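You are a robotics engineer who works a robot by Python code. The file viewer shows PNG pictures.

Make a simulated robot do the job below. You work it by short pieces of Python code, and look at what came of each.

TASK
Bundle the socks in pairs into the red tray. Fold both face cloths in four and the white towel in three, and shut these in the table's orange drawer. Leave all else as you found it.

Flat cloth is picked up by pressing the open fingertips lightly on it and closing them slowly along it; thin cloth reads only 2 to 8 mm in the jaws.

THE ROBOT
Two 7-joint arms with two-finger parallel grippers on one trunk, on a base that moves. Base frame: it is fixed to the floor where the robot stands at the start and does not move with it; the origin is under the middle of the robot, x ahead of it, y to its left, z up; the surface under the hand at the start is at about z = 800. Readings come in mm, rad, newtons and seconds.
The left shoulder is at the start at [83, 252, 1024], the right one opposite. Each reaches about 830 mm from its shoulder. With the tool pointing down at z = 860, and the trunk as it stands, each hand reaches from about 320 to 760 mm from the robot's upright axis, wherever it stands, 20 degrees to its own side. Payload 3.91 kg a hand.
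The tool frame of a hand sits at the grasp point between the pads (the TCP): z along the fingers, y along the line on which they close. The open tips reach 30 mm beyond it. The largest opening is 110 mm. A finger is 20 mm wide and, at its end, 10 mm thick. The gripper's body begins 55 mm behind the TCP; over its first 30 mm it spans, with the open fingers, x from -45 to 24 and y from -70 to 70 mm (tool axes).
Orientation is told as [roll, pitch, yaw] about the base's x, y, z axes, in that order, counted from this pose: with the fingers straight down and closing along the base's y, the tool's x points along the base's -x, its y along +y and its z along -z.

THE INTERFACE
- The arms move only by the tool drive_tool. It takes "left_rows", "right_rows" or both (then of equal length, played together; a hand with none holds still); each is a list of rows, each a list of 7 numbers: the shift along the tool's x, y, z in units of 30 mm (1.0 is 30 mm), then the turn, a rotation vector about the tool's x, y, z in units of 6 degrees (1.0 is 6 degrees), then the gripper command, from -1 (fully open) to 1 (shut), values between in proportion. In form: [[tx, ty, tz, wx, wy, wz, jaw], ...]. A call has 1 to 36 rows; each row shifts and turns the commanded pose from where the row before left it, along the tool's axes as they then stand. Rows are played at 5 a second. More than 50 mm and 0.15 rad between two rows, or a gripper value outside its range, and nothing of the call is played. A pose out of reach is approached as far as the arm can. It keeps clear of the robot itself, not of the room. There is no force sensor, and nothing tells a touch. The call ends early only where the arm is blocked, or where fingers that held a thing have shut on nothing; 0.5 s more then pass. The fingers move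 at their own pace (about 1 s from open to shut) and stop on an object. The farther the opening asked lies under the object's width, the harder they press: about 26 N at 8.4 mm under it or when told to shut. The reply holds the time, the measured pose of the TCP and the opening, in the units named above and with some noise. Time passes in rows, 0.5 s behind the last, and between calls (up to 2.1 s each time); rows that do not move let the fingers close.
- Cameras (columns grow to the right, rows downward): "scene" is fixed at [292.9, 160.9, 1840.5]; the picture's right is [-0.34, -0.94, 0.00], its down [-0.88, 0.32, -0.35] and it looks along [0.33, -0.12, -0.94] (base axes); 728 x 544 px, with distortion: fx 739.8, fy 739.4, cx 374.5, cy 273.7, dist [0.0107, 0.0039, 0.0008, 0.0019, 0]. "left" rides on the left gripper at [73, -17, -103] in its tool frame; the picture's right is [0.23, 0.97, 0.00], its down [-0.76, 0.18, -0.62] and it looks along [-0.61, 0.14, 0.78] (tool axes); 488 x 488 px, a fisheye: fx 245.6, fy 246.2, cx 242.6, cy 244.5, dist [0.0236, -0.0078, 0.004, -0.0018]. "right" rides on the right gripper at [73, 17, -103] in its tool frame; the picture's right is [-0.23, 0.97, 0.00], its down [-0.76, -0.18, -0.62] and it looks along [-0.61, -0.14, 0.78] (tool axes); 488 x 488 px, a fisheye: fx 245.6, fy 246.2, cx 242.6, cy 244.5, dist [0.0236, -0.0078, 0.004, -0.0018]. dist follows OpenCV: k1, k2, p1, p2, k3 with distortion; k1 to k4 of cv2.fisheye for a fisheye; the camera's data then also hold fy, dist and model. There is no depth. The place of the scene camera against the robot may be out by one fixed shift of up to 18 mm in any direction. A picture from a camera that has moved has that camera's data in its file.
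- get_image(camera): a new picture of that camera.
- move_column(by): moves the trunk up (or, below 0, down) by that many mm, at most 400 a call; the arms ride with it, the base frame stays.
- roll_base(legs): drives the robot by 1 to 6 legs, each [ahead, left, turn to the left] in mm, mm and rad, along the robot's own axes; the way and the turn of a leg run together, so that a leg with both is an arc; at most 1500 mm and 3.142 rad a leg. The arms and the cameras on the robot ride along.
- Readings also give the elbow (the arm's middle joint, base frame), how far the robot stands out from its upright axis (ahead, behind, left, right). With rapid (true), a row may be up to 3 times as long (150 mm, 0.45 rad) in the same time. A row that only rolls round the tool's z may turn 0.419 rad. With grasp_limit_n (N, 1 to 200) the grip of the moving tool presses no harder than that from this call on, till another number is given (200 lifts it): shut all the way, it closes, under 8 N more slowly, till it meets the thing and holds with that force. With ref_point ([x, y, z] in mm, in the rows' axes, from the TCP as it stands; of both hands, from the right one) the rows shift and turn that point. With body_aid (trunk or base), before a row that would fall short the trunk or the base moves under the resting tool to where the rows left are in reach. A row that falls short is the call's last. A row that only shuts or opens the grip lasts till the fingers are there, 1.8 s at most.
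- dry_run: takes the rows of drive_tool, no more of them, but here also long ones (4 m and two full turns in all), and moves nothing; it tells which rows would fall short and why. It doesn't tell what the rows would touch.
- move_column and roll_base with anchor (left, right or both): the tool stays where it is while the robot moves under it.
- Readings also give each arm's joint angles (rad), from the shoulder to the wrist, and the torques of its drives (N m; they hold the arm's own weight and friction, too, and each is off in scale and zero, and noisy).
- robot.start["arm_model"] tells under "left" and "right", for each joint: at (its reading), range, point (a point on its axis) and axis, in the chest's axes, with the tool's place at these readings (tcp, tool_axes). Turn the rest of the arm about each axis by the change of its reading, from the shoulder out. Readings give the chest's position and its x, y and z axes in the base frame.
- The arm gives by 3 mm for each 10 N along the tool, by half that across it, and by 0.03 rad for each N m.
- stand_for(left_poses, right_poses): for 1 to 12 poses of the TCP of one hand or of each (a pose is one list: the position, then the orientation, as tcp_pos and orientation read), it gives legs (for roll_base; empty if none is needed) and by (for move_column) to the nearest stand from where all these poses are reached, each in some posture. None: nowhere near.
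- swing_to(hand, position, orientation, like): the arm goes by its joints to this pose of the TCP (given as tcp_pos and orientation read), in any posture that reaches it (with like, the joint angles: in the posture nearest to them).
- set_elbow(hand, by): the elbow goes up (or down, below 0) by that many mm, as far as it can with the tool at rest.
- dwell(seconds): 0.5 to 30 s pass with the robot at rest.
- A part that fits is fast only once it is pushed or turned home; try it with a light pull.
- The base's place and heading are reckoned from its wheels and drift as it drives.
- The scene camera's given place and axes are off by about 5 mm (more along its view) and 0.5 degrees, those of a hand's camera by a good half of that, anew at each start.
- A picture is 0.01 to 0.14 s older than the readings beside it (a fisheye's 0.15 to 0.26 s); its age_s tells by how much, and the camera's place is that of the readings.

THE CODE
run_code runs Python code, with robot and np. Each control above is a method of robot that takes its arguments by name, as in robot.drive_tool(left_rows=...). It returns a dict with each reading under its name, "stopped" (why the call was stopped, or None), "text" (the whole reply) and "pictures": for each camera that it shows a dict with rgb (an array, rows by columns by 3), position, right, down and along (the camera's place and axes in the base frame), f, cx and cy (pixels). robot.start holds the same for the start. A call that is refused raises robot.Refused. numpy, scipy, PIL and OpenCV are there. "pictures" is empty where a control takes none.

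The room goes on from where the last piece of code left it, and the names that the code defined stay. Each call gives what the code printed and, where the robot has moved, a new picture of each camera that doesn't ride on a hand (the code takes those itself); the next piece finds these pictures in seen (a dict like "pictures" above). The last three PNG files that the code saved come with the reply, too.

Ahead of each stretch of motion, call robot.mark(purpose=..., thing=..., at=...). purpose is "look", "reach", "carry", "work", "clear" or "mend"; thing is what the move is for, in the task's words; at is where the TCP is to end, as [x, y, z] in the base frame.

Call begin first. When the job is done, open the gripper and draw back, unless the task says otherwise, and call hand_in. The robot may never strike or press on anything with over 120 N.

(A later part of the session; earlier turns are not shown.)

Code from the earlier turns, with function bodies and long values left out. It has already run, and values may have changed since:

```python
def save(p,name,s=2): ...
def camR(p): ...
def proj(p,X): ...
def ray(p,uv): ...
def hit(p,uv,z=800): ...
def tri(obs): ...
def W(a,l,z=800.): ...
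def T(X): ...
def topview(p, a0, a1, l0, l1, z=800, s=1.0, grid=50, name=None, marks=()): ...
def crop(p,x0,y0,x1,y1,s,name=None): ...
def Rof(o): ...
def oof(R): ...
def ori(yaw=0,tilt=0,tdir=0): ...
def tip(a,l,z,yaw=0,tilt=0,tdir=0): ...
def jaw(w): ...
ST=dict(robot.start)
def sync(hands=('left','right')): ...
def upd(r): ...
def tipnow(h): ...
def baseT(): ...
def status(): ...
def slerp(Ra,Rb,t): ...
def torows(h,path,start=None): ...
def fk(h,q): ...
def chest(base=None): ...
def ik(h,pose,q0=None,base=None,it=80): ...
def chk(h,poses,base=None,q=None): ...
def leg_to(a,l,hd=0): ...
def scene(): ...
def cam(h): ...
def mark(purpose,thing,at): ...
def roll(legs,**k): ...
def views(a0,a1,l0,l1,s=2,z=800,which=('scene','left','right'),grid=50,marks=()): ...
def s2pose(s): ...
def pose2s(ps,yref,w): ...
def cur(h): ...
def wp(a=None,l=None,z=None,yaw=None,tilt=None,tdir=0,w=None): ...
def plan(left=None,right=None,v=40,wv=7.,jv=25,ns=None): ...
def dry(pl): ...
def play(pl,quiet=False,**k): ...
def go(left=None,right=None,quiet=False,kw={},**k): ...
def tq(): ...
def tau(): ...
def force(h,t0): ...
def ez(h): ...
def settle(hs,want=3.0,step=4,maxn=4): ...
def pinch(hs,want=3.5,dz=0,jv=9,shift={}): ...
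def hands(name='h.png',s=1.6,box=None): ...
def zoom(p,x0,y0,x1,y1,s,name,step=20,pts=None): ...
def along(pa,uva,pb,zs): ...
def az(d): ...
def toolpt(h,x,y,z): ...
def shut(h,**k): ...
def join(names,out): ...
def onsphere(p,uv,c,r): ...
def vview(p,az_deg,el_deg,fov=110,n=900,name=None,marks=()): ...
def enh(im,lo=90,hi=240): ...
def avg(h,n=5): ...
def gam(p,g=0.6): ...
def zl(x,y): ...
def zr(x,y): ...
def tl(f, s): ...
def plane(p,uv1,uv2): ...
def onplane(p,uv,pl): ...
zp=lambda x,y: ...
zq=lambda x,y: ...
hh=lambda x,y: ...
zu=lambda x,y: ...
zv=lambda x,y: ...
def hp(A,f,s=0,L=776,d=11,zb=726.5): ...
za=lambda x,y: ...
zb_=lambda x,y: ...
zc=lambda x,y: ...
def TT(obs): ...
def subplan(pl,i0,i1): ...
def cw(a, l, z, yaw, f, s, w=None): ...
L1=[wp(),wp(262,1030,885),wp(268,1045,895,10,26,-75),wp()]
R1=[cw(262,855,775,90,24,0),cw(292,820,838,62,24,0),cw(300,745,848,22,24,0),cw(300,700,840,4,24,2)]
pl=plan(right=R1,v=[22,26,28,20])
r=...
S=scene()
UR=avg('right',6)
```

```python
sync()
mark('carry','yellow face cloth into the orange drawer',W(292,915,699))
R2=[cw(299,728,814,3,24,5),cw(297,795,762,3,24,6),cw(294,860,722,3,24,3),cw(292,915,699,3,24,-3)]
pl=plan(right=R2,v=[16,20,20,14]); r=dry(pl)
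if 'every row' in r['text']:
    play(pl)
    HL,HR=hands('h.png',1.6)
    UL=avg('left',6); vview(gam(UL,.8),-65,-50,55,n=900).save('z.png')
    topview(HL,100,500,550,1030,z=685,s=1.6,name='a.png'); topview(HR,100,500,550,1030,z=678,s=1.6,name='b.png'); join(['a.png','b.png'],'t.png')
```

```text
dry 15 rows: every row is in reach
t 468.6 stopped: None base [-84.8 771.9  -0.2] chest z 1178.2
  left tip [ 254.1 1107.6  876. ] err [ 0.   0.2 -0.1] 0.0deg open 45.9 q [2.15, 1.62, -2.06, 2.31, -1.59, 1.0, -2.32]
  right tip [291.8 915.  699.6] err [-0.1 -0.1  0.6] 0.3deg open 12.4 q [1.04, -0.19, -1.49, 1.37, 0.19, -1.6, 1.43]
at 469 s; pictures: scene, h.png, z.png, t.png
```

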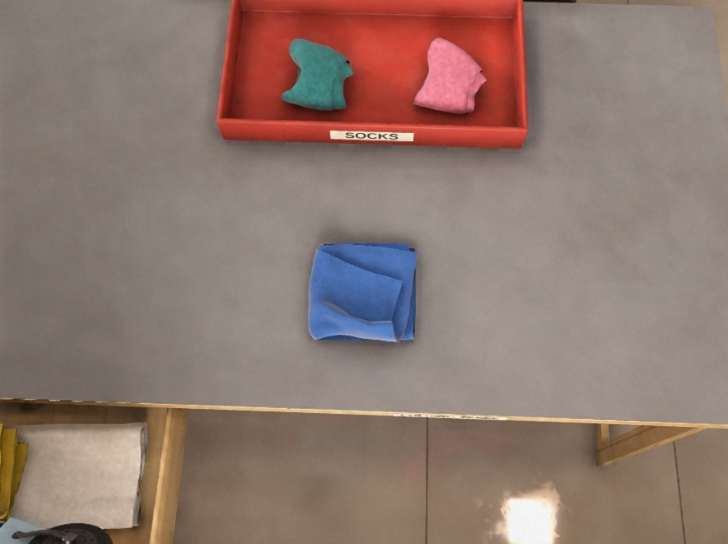

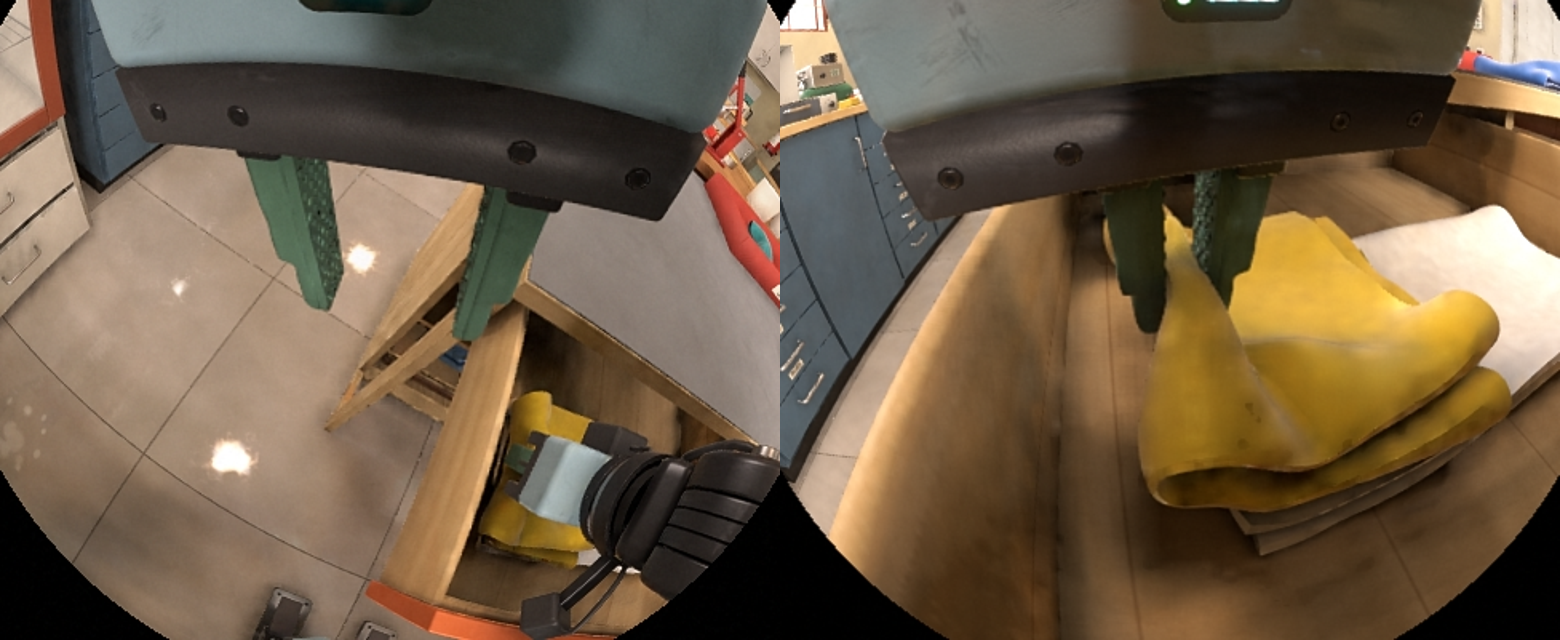

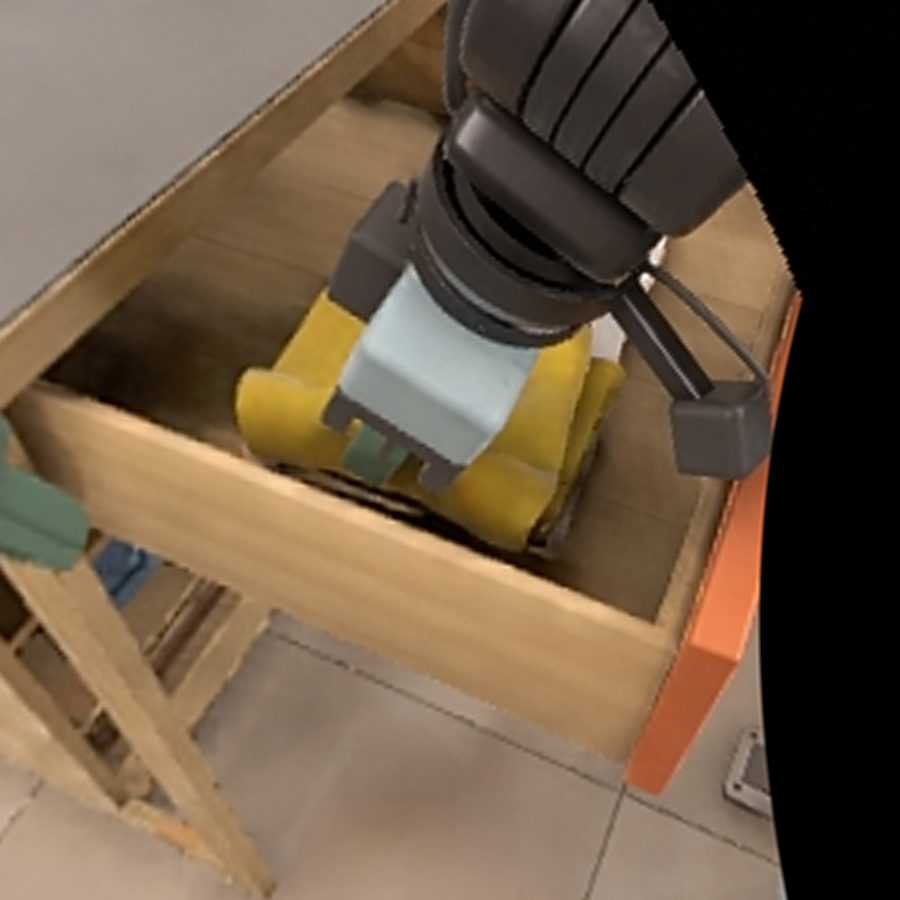

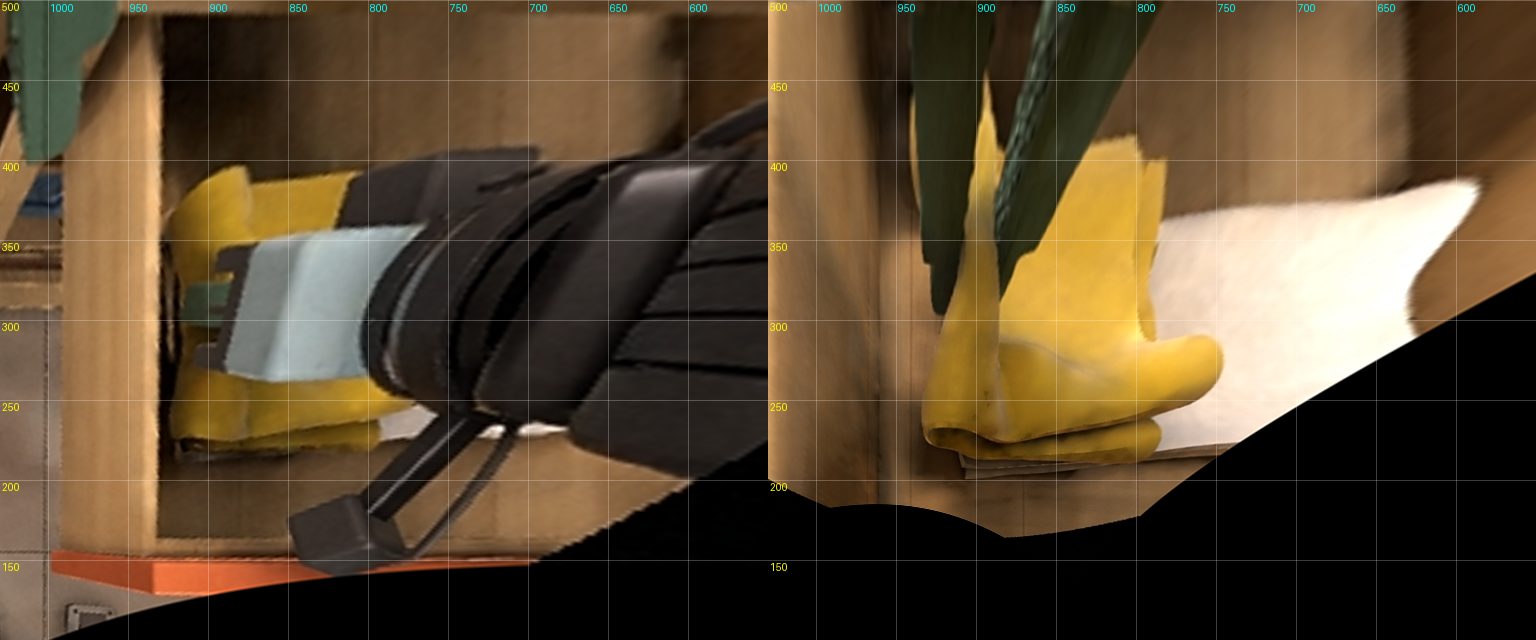

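```python
mark('clear','yellow face cloth',W(300,905,800))
pl=plan(right=[cw(292,916,705,3,24,-3,32),cw(294,914,745,3,23,-1,44),cw(310,885,825,3,20,0,50),cw(420,620,895,2,18,-4,56),cw(520,350,885,0,20,-10,60)],v=[8,20,32,44,44],jv=12)
r=dry(pl)
if 'every row' in r['text']:
    n=len(pl['right']['rows']); play(subplan(pl,0,7),quiet=True)
    mark('reach','blue face cloth: spine',W(568,338,805))
    play(subplan(pl,7,n))
    HL,HR=hands('h.png',1.6); S=scene()
    topview(HL,100,500,550,1030,z=690,s=1.6,name='a.png'); topview(HR,400,800,80,560,z=808,s=1.6,name='b.png'); join(['a.png','b.png'],'t.png')
    UL=avg('left',6); vview(gam(UL,.8),-65,-50,45,n=900).save('z.png')
```

```text
dry 22 rows: every row is in reach
t 474.2 stopped: None base [-84.8 771.9  -0.2] chest z 1177.9
  left tip [ 254.  1107.8  876. ] err [-0.1  0.4 -0.1] 0.0deg open 45.9 q [2.15, 1.62, -2.06, 2.31, -1.59, 1.0, -2.32]
  right tip [520.  349.7 885.2] err [-0.  -0.3  0.3] 0.3deg open 58.6 q [1.53, 0.98, -1.16, 1.55, 1.0, -1.38, 0.54]
at 474 s; pictures: scene, h.png, t.png, z.png
```

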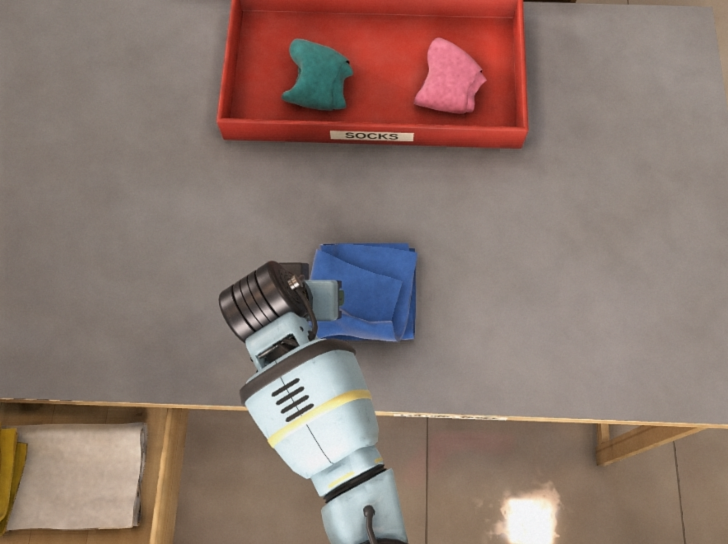

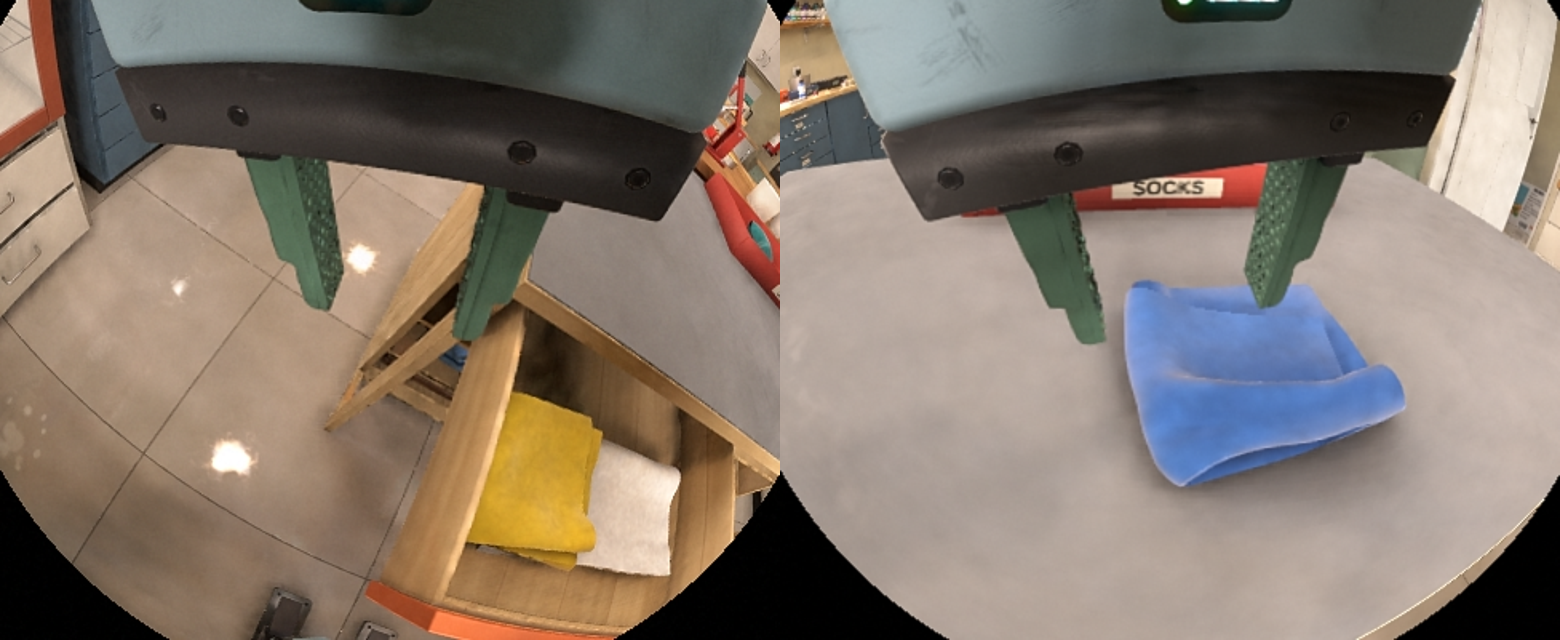

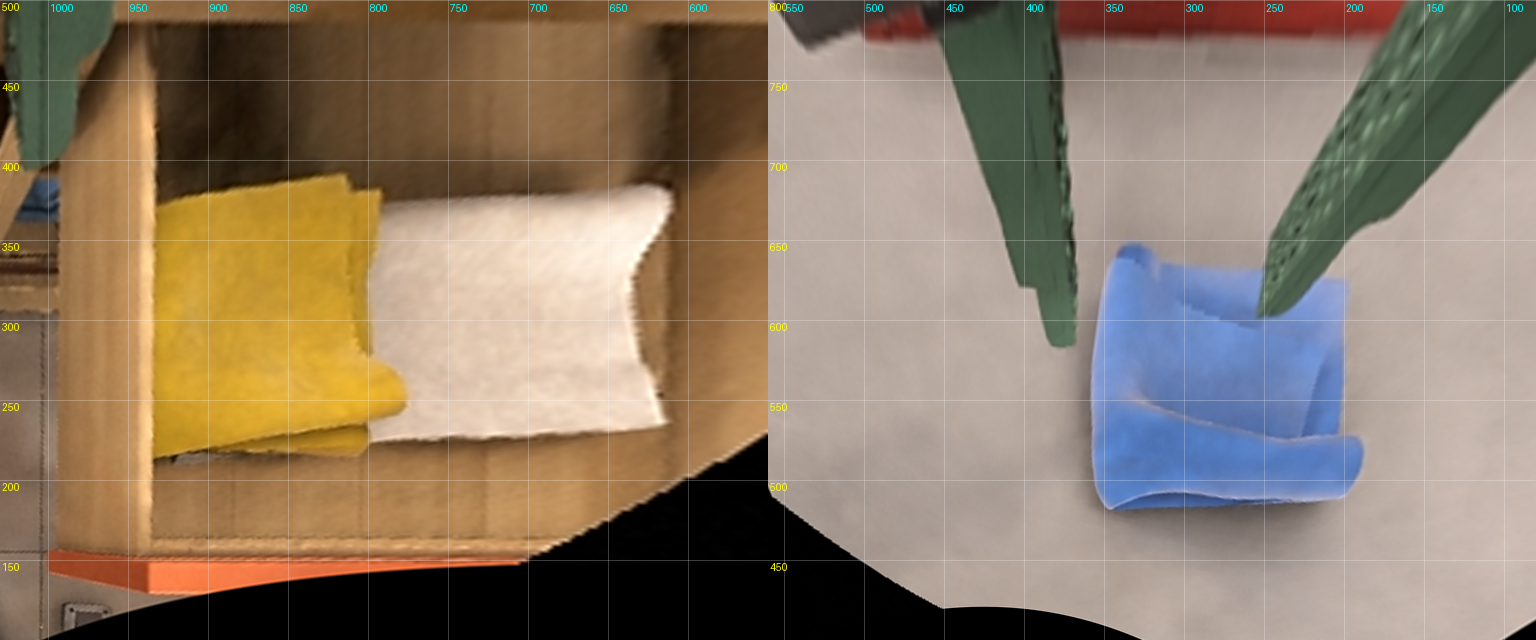

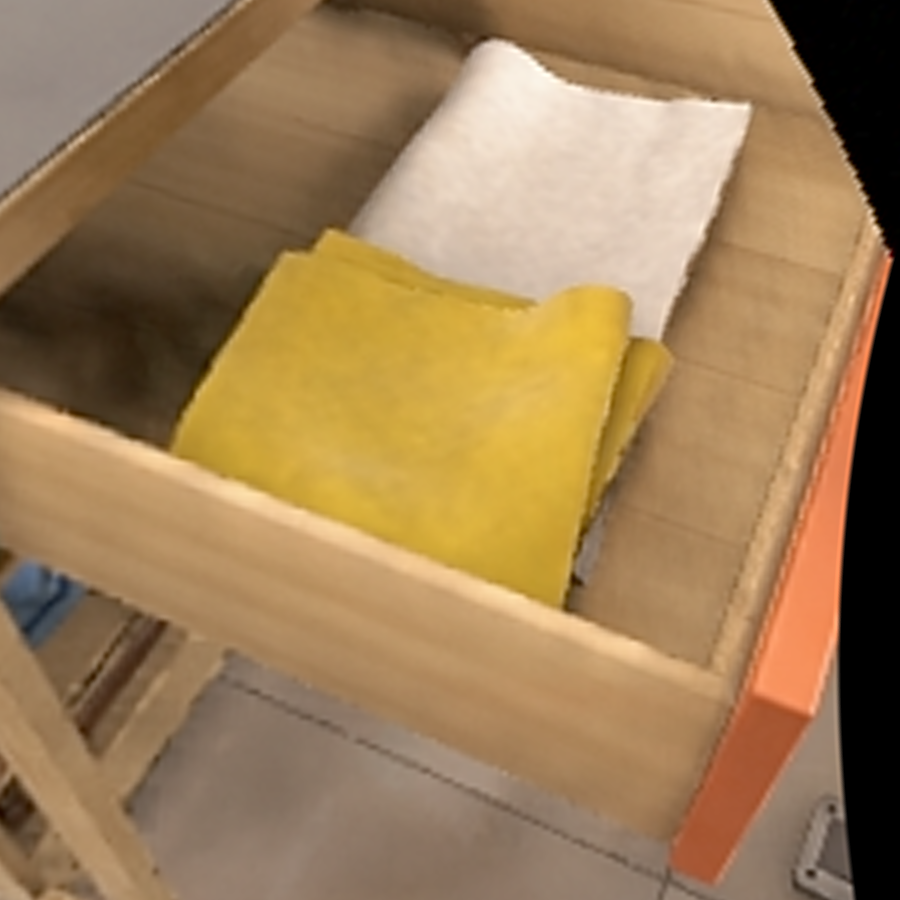

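```python
pl=plan(right=[cw(555,343,845,-1,20,-11,50),cw(567,340,812,-1,20,-11)],v=[26,11])
r=dry(pl)
if 'every row' in r['text']:
    play(pl); settle(['right'],want=3,maxn=5)
    HL,HR=hands('h.png',1.6)
```

```text
dry 6 rows: every row is in reach
t 475.9 stopped: None base [-84.8 771.9  -0.2] chest z 1177.6
  left tip [ 254.  1107.8  876.1] err [-0.1  0.4  0. ] 0.0deg open 45.9 q [2.15, 1.62, -2.06, 2.32, -1.59, 1.01, -2.32]
  right tip [567.1 340.2 811.7] err [ 0.1  0.2 -0.3] 0.1deg open 50.8 q [1.5, 0.8, -1.22, 1.2, 0.94, -1.2, 0.46]
contact {'right': (np.float64(806.5), np.float64(2.5))}
at 477 s; pictures: scene, h.png
```

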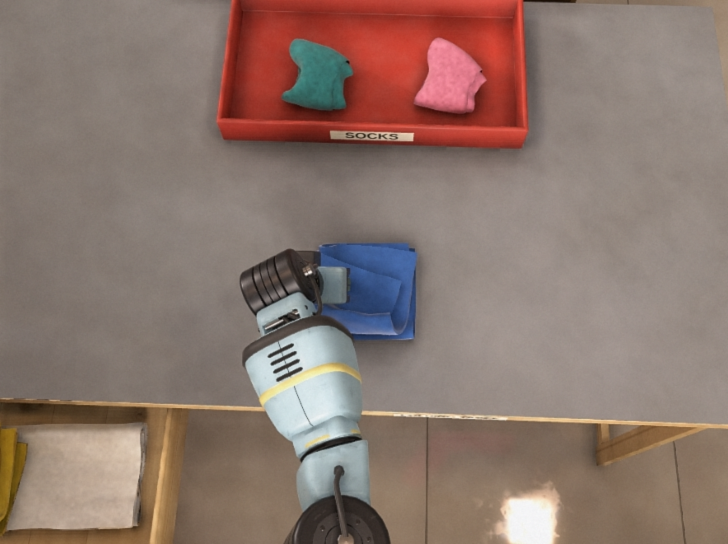

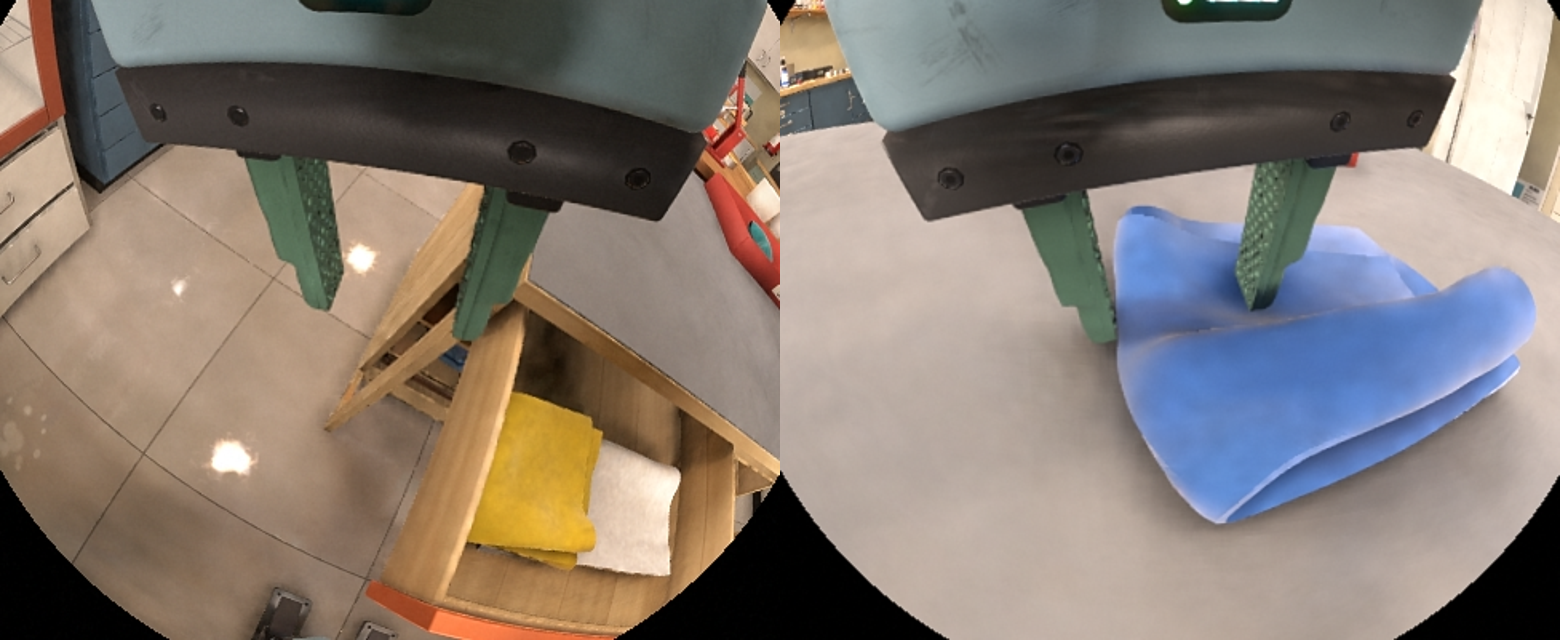

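```python
pinch(['right'],want=3,dz=1.5)
a=crop(cam('right'),0,0,488,400,1.6).rotate(180); a.save('a.png')
if ST['right_opening']>8:
    mark('carry','blue face cloth into the orange drawer',W(298,750,700))
    go(right=[cw(566,338,835,0,20,-8),cw(550,345,920,0,20,-2),cw(490,420,972,0,20,0),cw(440,490,975,0,20,0)],v=[12,26,30,26])
HL,HR=hands('h.png',1.6); S=scene(); zoom(gam(S,.8),100,250,340,480,4,'z.png',20)
```

```text
t 479.7 stopped: None base [-84.8 771.9  -0.2] chest z 1177.7
  left tip [ 253.6 1107.7  875.9] err [-0.6  0.3 -0.2] 0.1deg open 45.9 q [2.15, 1.62, -2.06, 2.32, -1.59, 1.01, -2.32]
  right tip [567.6 337.9 806.1] err [ 0.4 -2.1  4.1] 0.5deg open 13.0 q [1.49, 0.8, -1.22, 1.19, 0.93, -1.19, 0.46]
t 483.0 stopped: None base [-84.8 771.9  -0.2] chest z 1178.1
  left tip [ 254.1 1107.7  875.9] err [-0.   0.3 -0.2] 0.0deg open 45.9 q [2.15, 1.62, -2.06, 2.31, -1.59, 1.0, -2.32]
  right tip [440.5 490.7 975.3] err [0.6 0.6 0.3] 0.3deg open 12.4 q [1.62, 0.97, -1.09, 2.0, 1.18, -1.62, 0.93]
at 484 s; pictures: scene, a.png, h.png, z.png
```

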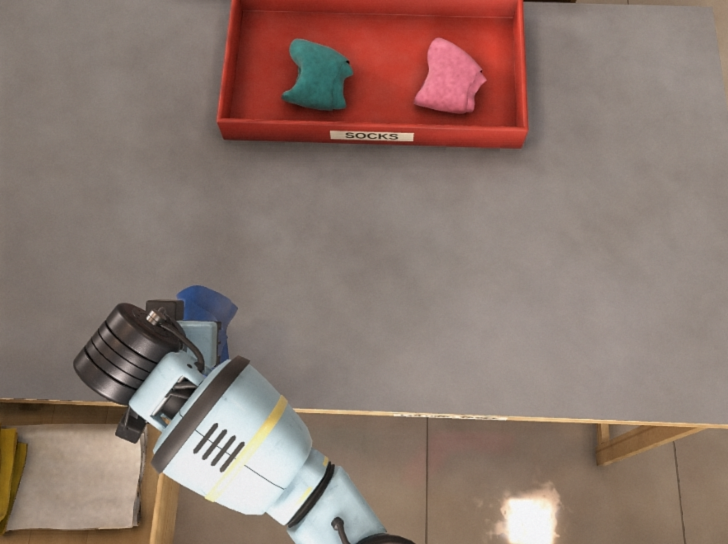

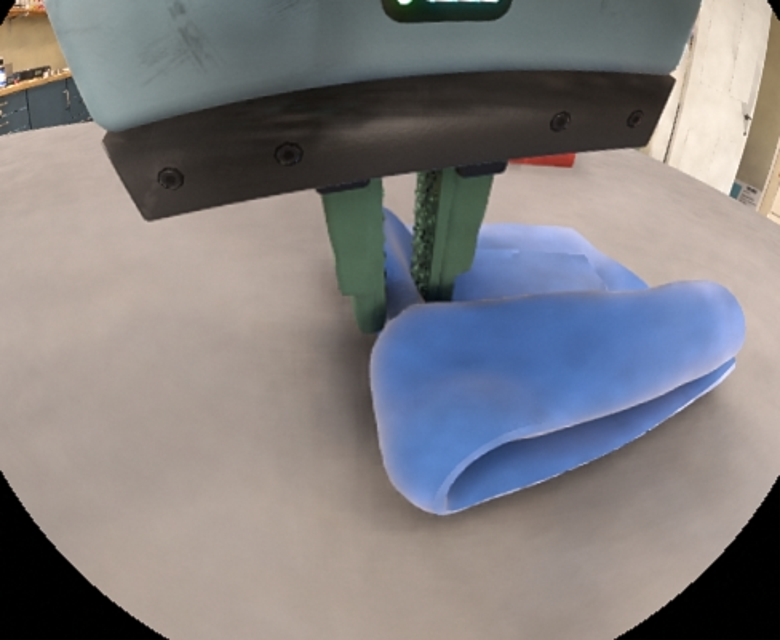

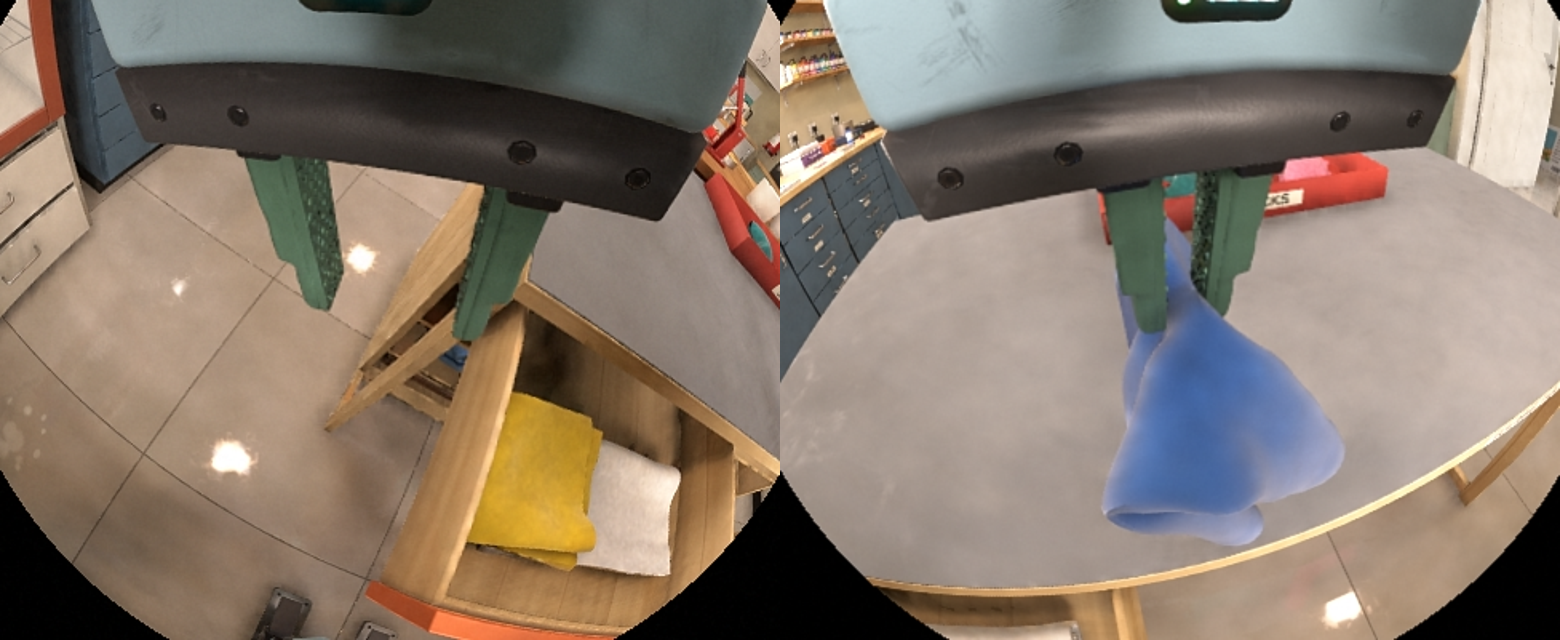

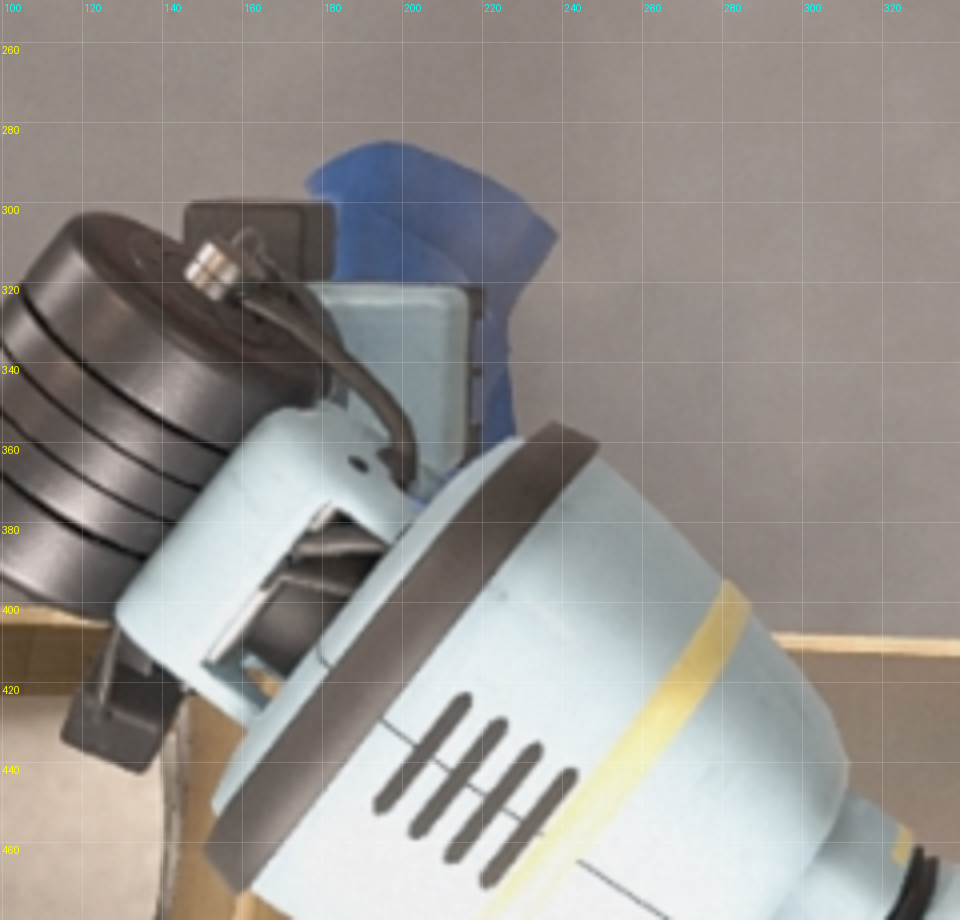

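```python
pl=plan(right=[cw(350,570,960,0,18,4),cw(298,605,900,0,18,6),cw(296,612,848,0,20,6)],v=[30,26,20]); r=dry(pl)
if 'every row' in r['text']:
    play(pl)
    HL,HR=hands('h.png',1.6)
    Ss=[scene() for _ in range(6)]; S=dict(Ss[0]); S['rgb']=np.mean([s['rgb'].astype(float) for s in Ss],0).astype(np.uint8)
    zoom(gam(S,.6),40,385,220,520,6,'z.png',20)
```

```text
dry 10 rows: every row is in reach
t 488.0 stopped: None base [-84.8 771.9  -0.2] chest z 1178.7
  left tip [ 254.1 1107.6  875.9] err [ 0.   0.2 -0.2] 0.0deg open 45.9 q [2.14, 1.62, -2.07, 2.31, -1.59, 1.0, -2.32]
  right tip [296.1 612.  847.7] err [ 0.1 -0.2 -0.3] 0.3deg open 12.2 q [1.31, 0.87, -1.33, 2.41, 0.75, -1.54, 1.45]
at 490 s; pictures: scene, h.png, z.png
```

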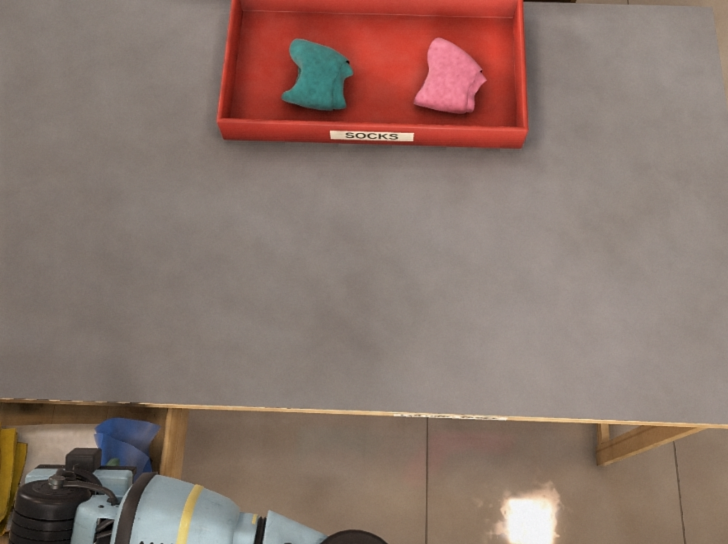

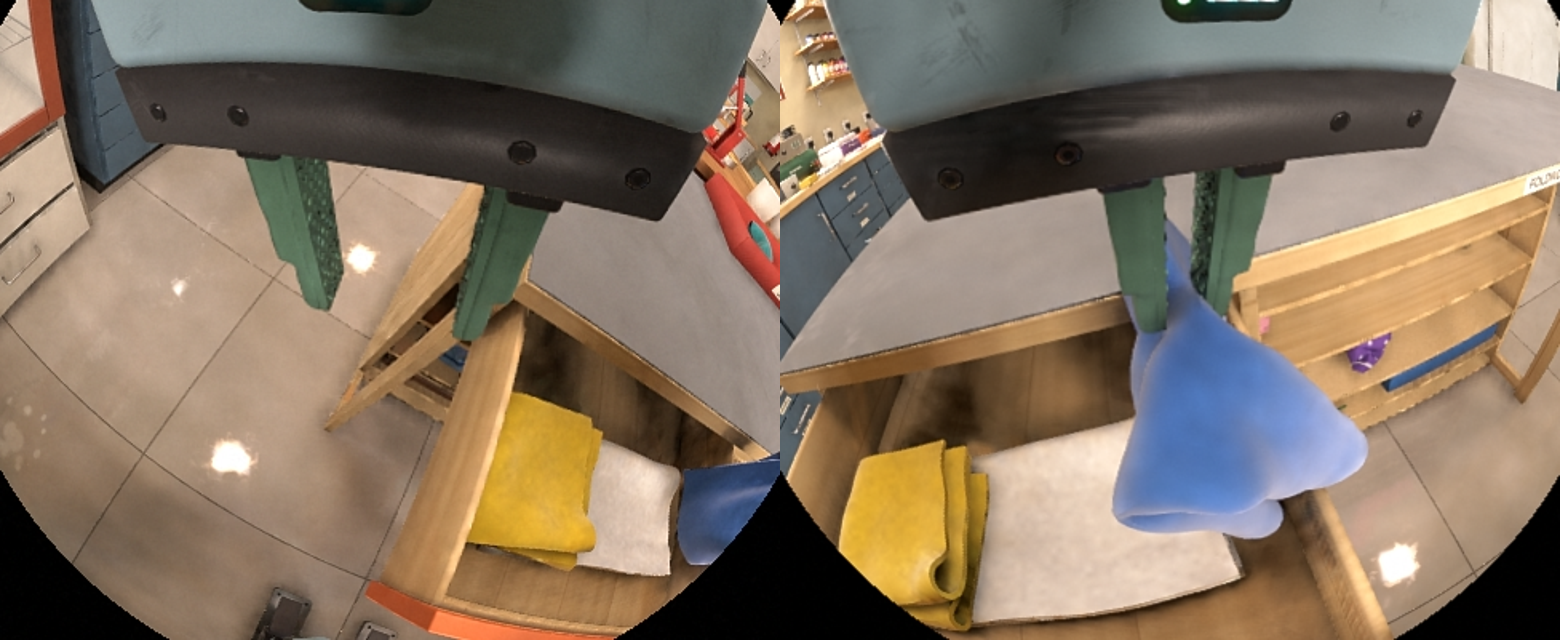

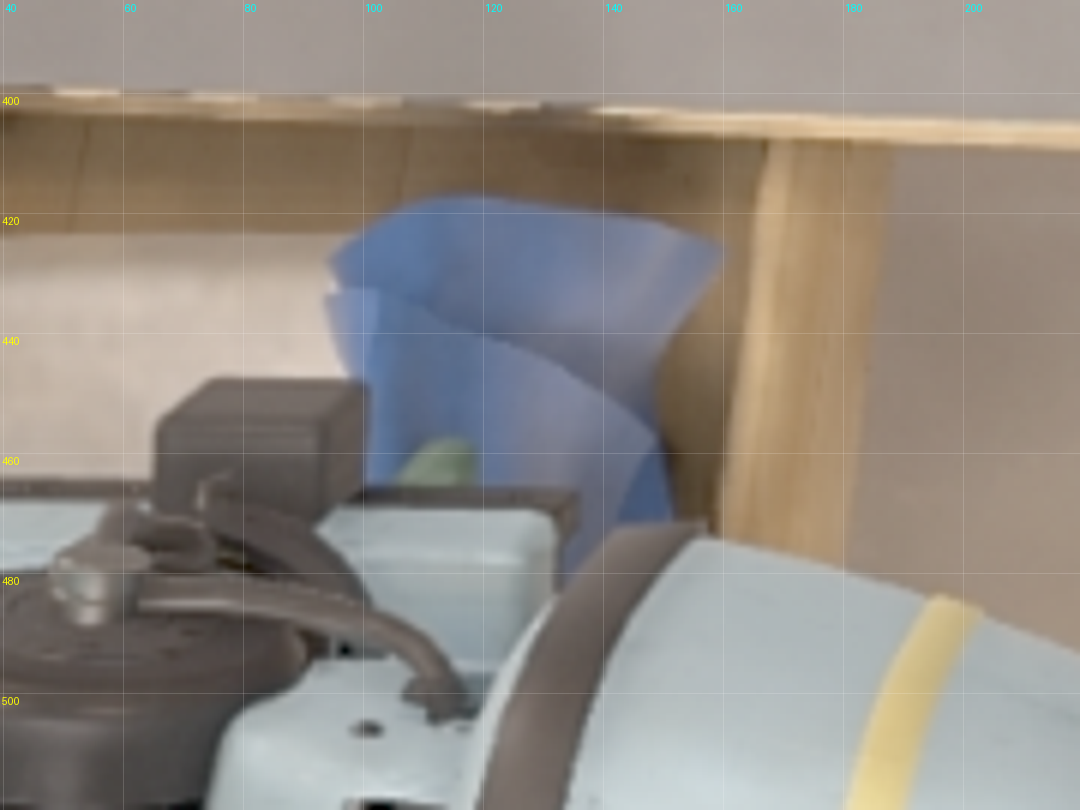

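```python
UR=avg('right',6); topview(UR,150,450,700,1000,z=680,s=2.5,name='a.png'); topview(S,200,450,560,860,z=680,s=2.5,name='b.png'); join(['a.png','b.png'],'t.png')
mark('mend','blue face cloth: straighten its top layer',W(530,610,815))
pl=plan(right=[cw(305,595,930,0,18,4),cw(400,490,975,0,17,2),cw(515,415,972,0,18,2),cw(530,450,930,0,20,4),cw(530,515,875,0,20,4),cw(530,572,833,0,20,0),cw(530,610,812,0,20,-8)],v=[26,34,32,20,22,20,13]); r=dry(pl)
if 'every row' in r['text']:
    play(pl)
    HL,HR=hands('h.png',1.6)
```

```text
dry 26 rows: every row is in reach
t 495.5 stopped: None base [-84.8 771.9  -0.2] chest z 1178.5
  left tip [ 254.  1107.4  875.9] err [-0.   0.1 -0.2] 0.0deg open 45.9 q [2.14, 1.62, -2.07, 2.31, -1.59, 1.0, -2.32]
  right tip [530.7 610.5 813. ] err [0.7 0.5 1. ] 0.2deg open 11.9 q [1.5, 0.44, -1.31, 1.44, 0.78, -1.47, 0.97]
at 495 s; pictures: scene, t.png, h.png
```

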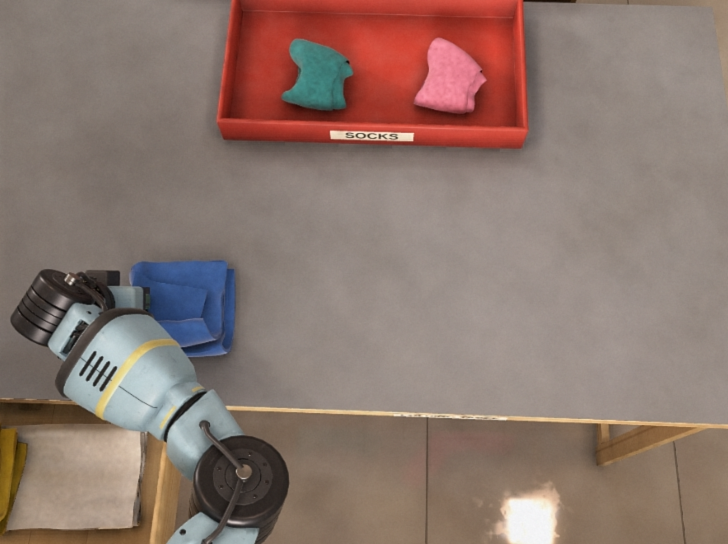

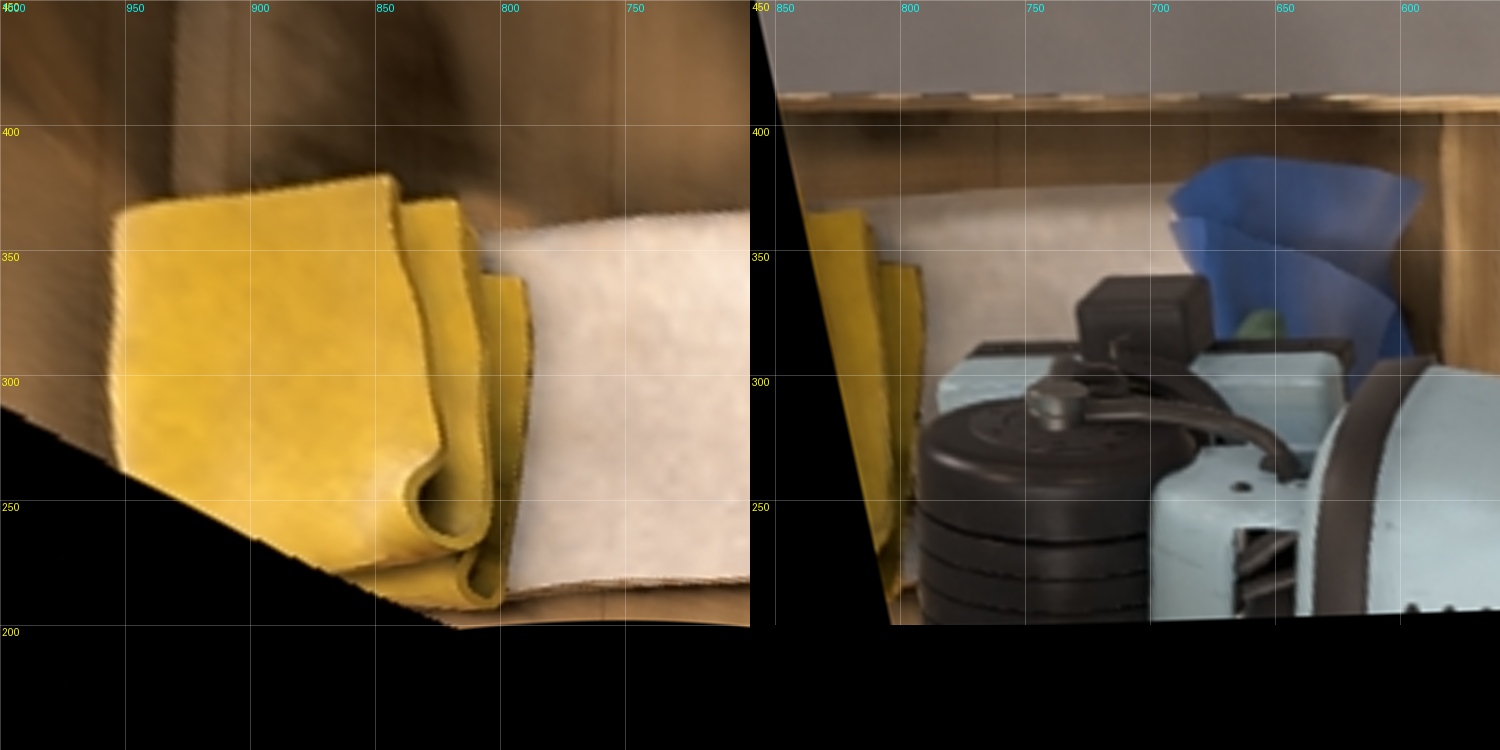

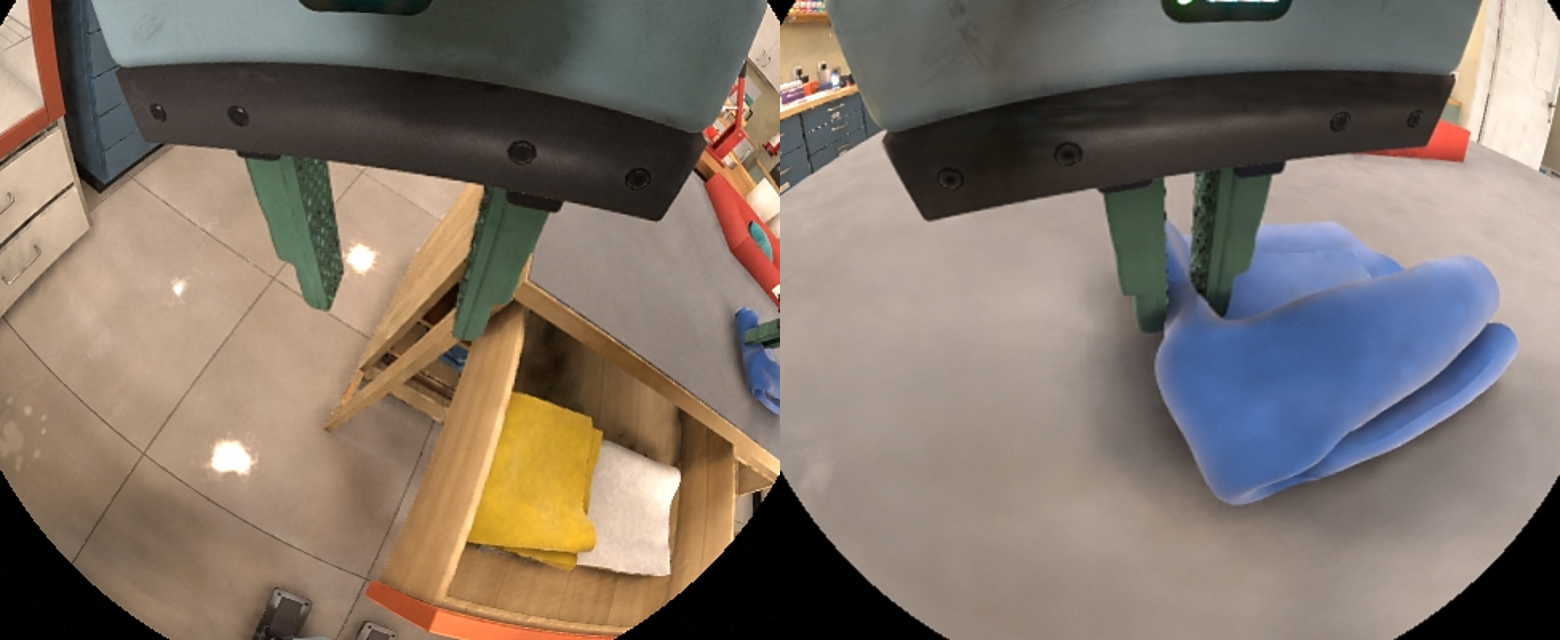

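```python
mark('mend','blue face cloth: corner where the folds meet',W(465,620,805))
pl=plan(right=[cw(530,611,818,0,20,-8,32),cw(520,612,856,8,16,-8,44),cw(480,622,880,42,8,-10,52)],v=[8,20,26],jv=12); r=dry(pl)
if 'every row' in r['text']:
    play(pl)
    HL,HR=hands('h.png',1.6); S=scene()
    topview(HR,380,680,420,720,z=808,s=2.5,name='a.png'); topview(S,380,680,420,720,z=810,s=2.5,name='b.png'); join(['a.png','b.png'],'t.png')
```

```text
dry 10 rows: every row is in reach
t 497.9 stopped: None base [-84.8 771.9  -0.2] chest z 1178.5
  left tip [ 254.1 1107.7  875.8] err [ 0.1  0.4 -0.3] 0.0deg open 45.9 q [2.15, 1.62, -2.07, 2.31, -1.59, 1.0, -2.32]
  right tip [480.9 622.3 880.7] err [0.9 0.3 0.7] 0.1deg open 51.0 q [1.64, 0.53, -1.32, 1.64, 1.07, -1.58, 0.31]
at 498 s; pictures: scene, h.png, t.png
```

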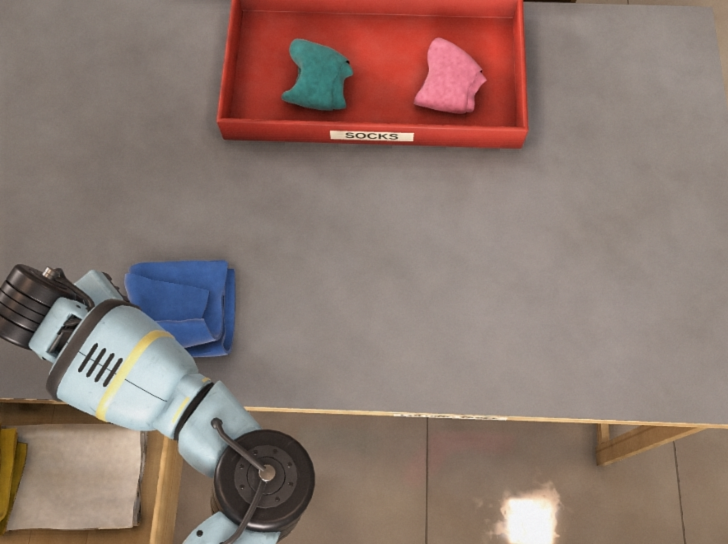

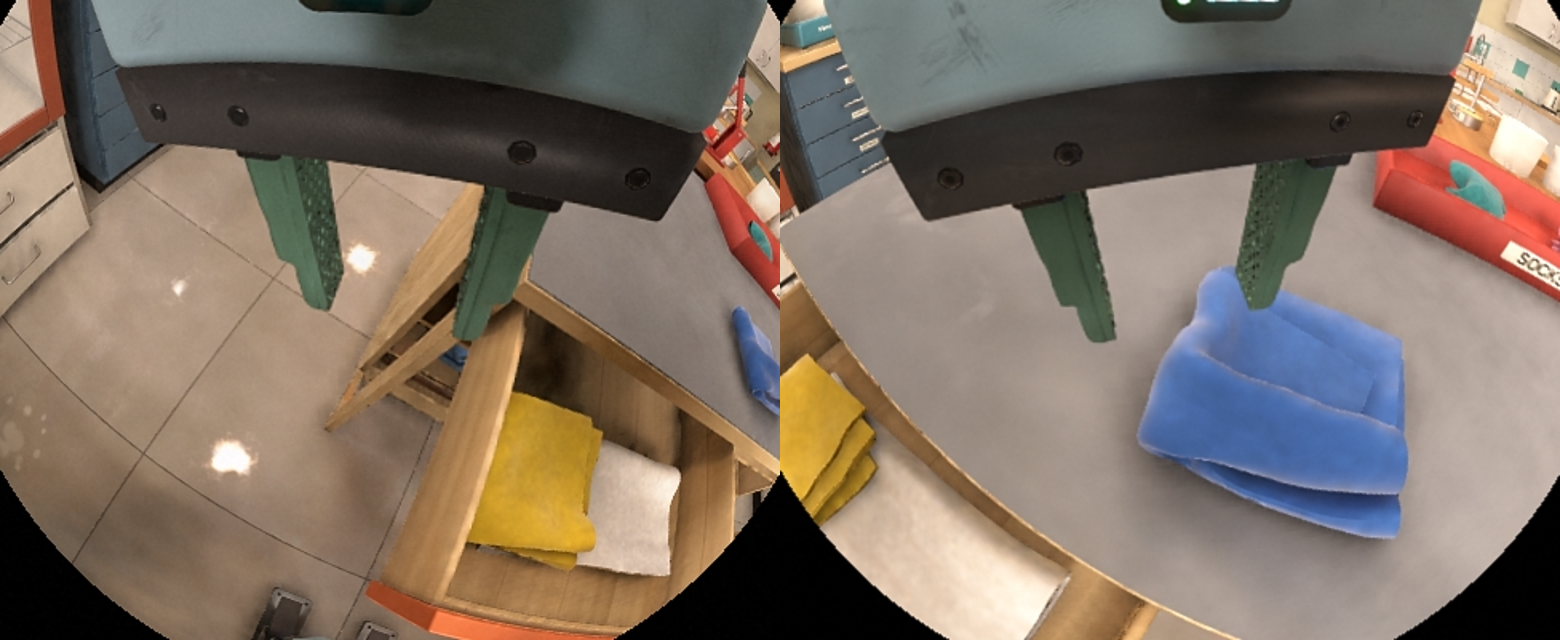

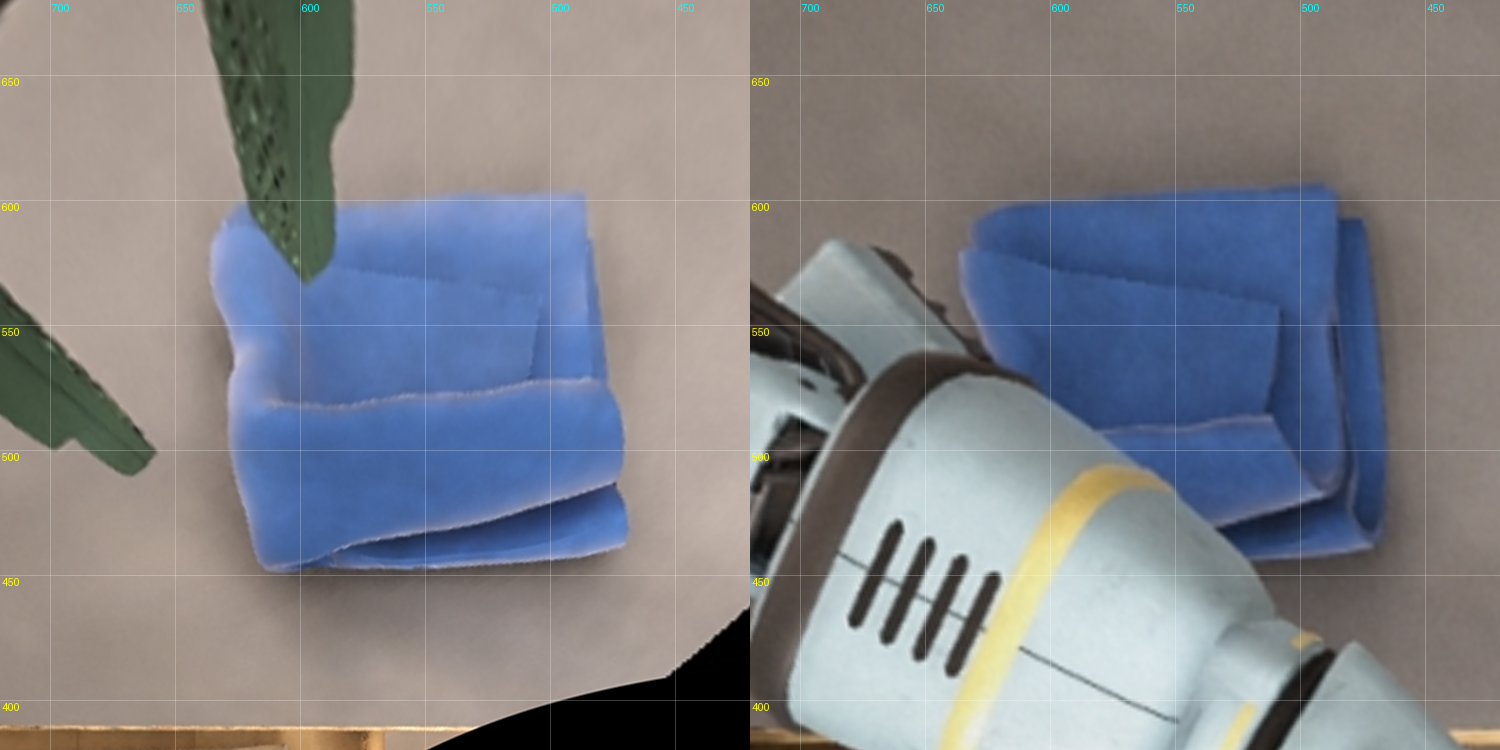

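```python
pl=plan(right=[cw(466,609,842,48,4,-11,43),cw(463,606,810,48,4,-11)],v=[24,11]); r=dry(pl)
if 'every row' in r['text']:
    play(pl); settle(['right'],want=3,maxn=5)
    HL,HR=hands('h.png',1.6)
```

```text
dry 5 rows: every row is in reach
t 499.4 stopped: None base [-84.8 771.9  -0.2] chest z 1178.2
  left tip [ 254.1 1107.7  875.8] err [-0.   0.3 -0.3] 0.0deg open 45.9 q [2.15, 1.62, -2.06, 2.31, -1.59, 1.0, -2.32]
  right tip [463.3 606.3 810.2] err [0.2 0.3 0.2] 0.2deg open 42.9 q [1.55, 0.56, -1.41, 1.63, 1.0, -1.49, 0.23]
contact {'right': (np.float64(804.4), np.float64(2.4))}
at 501 s; pictures: scene, h.png
```

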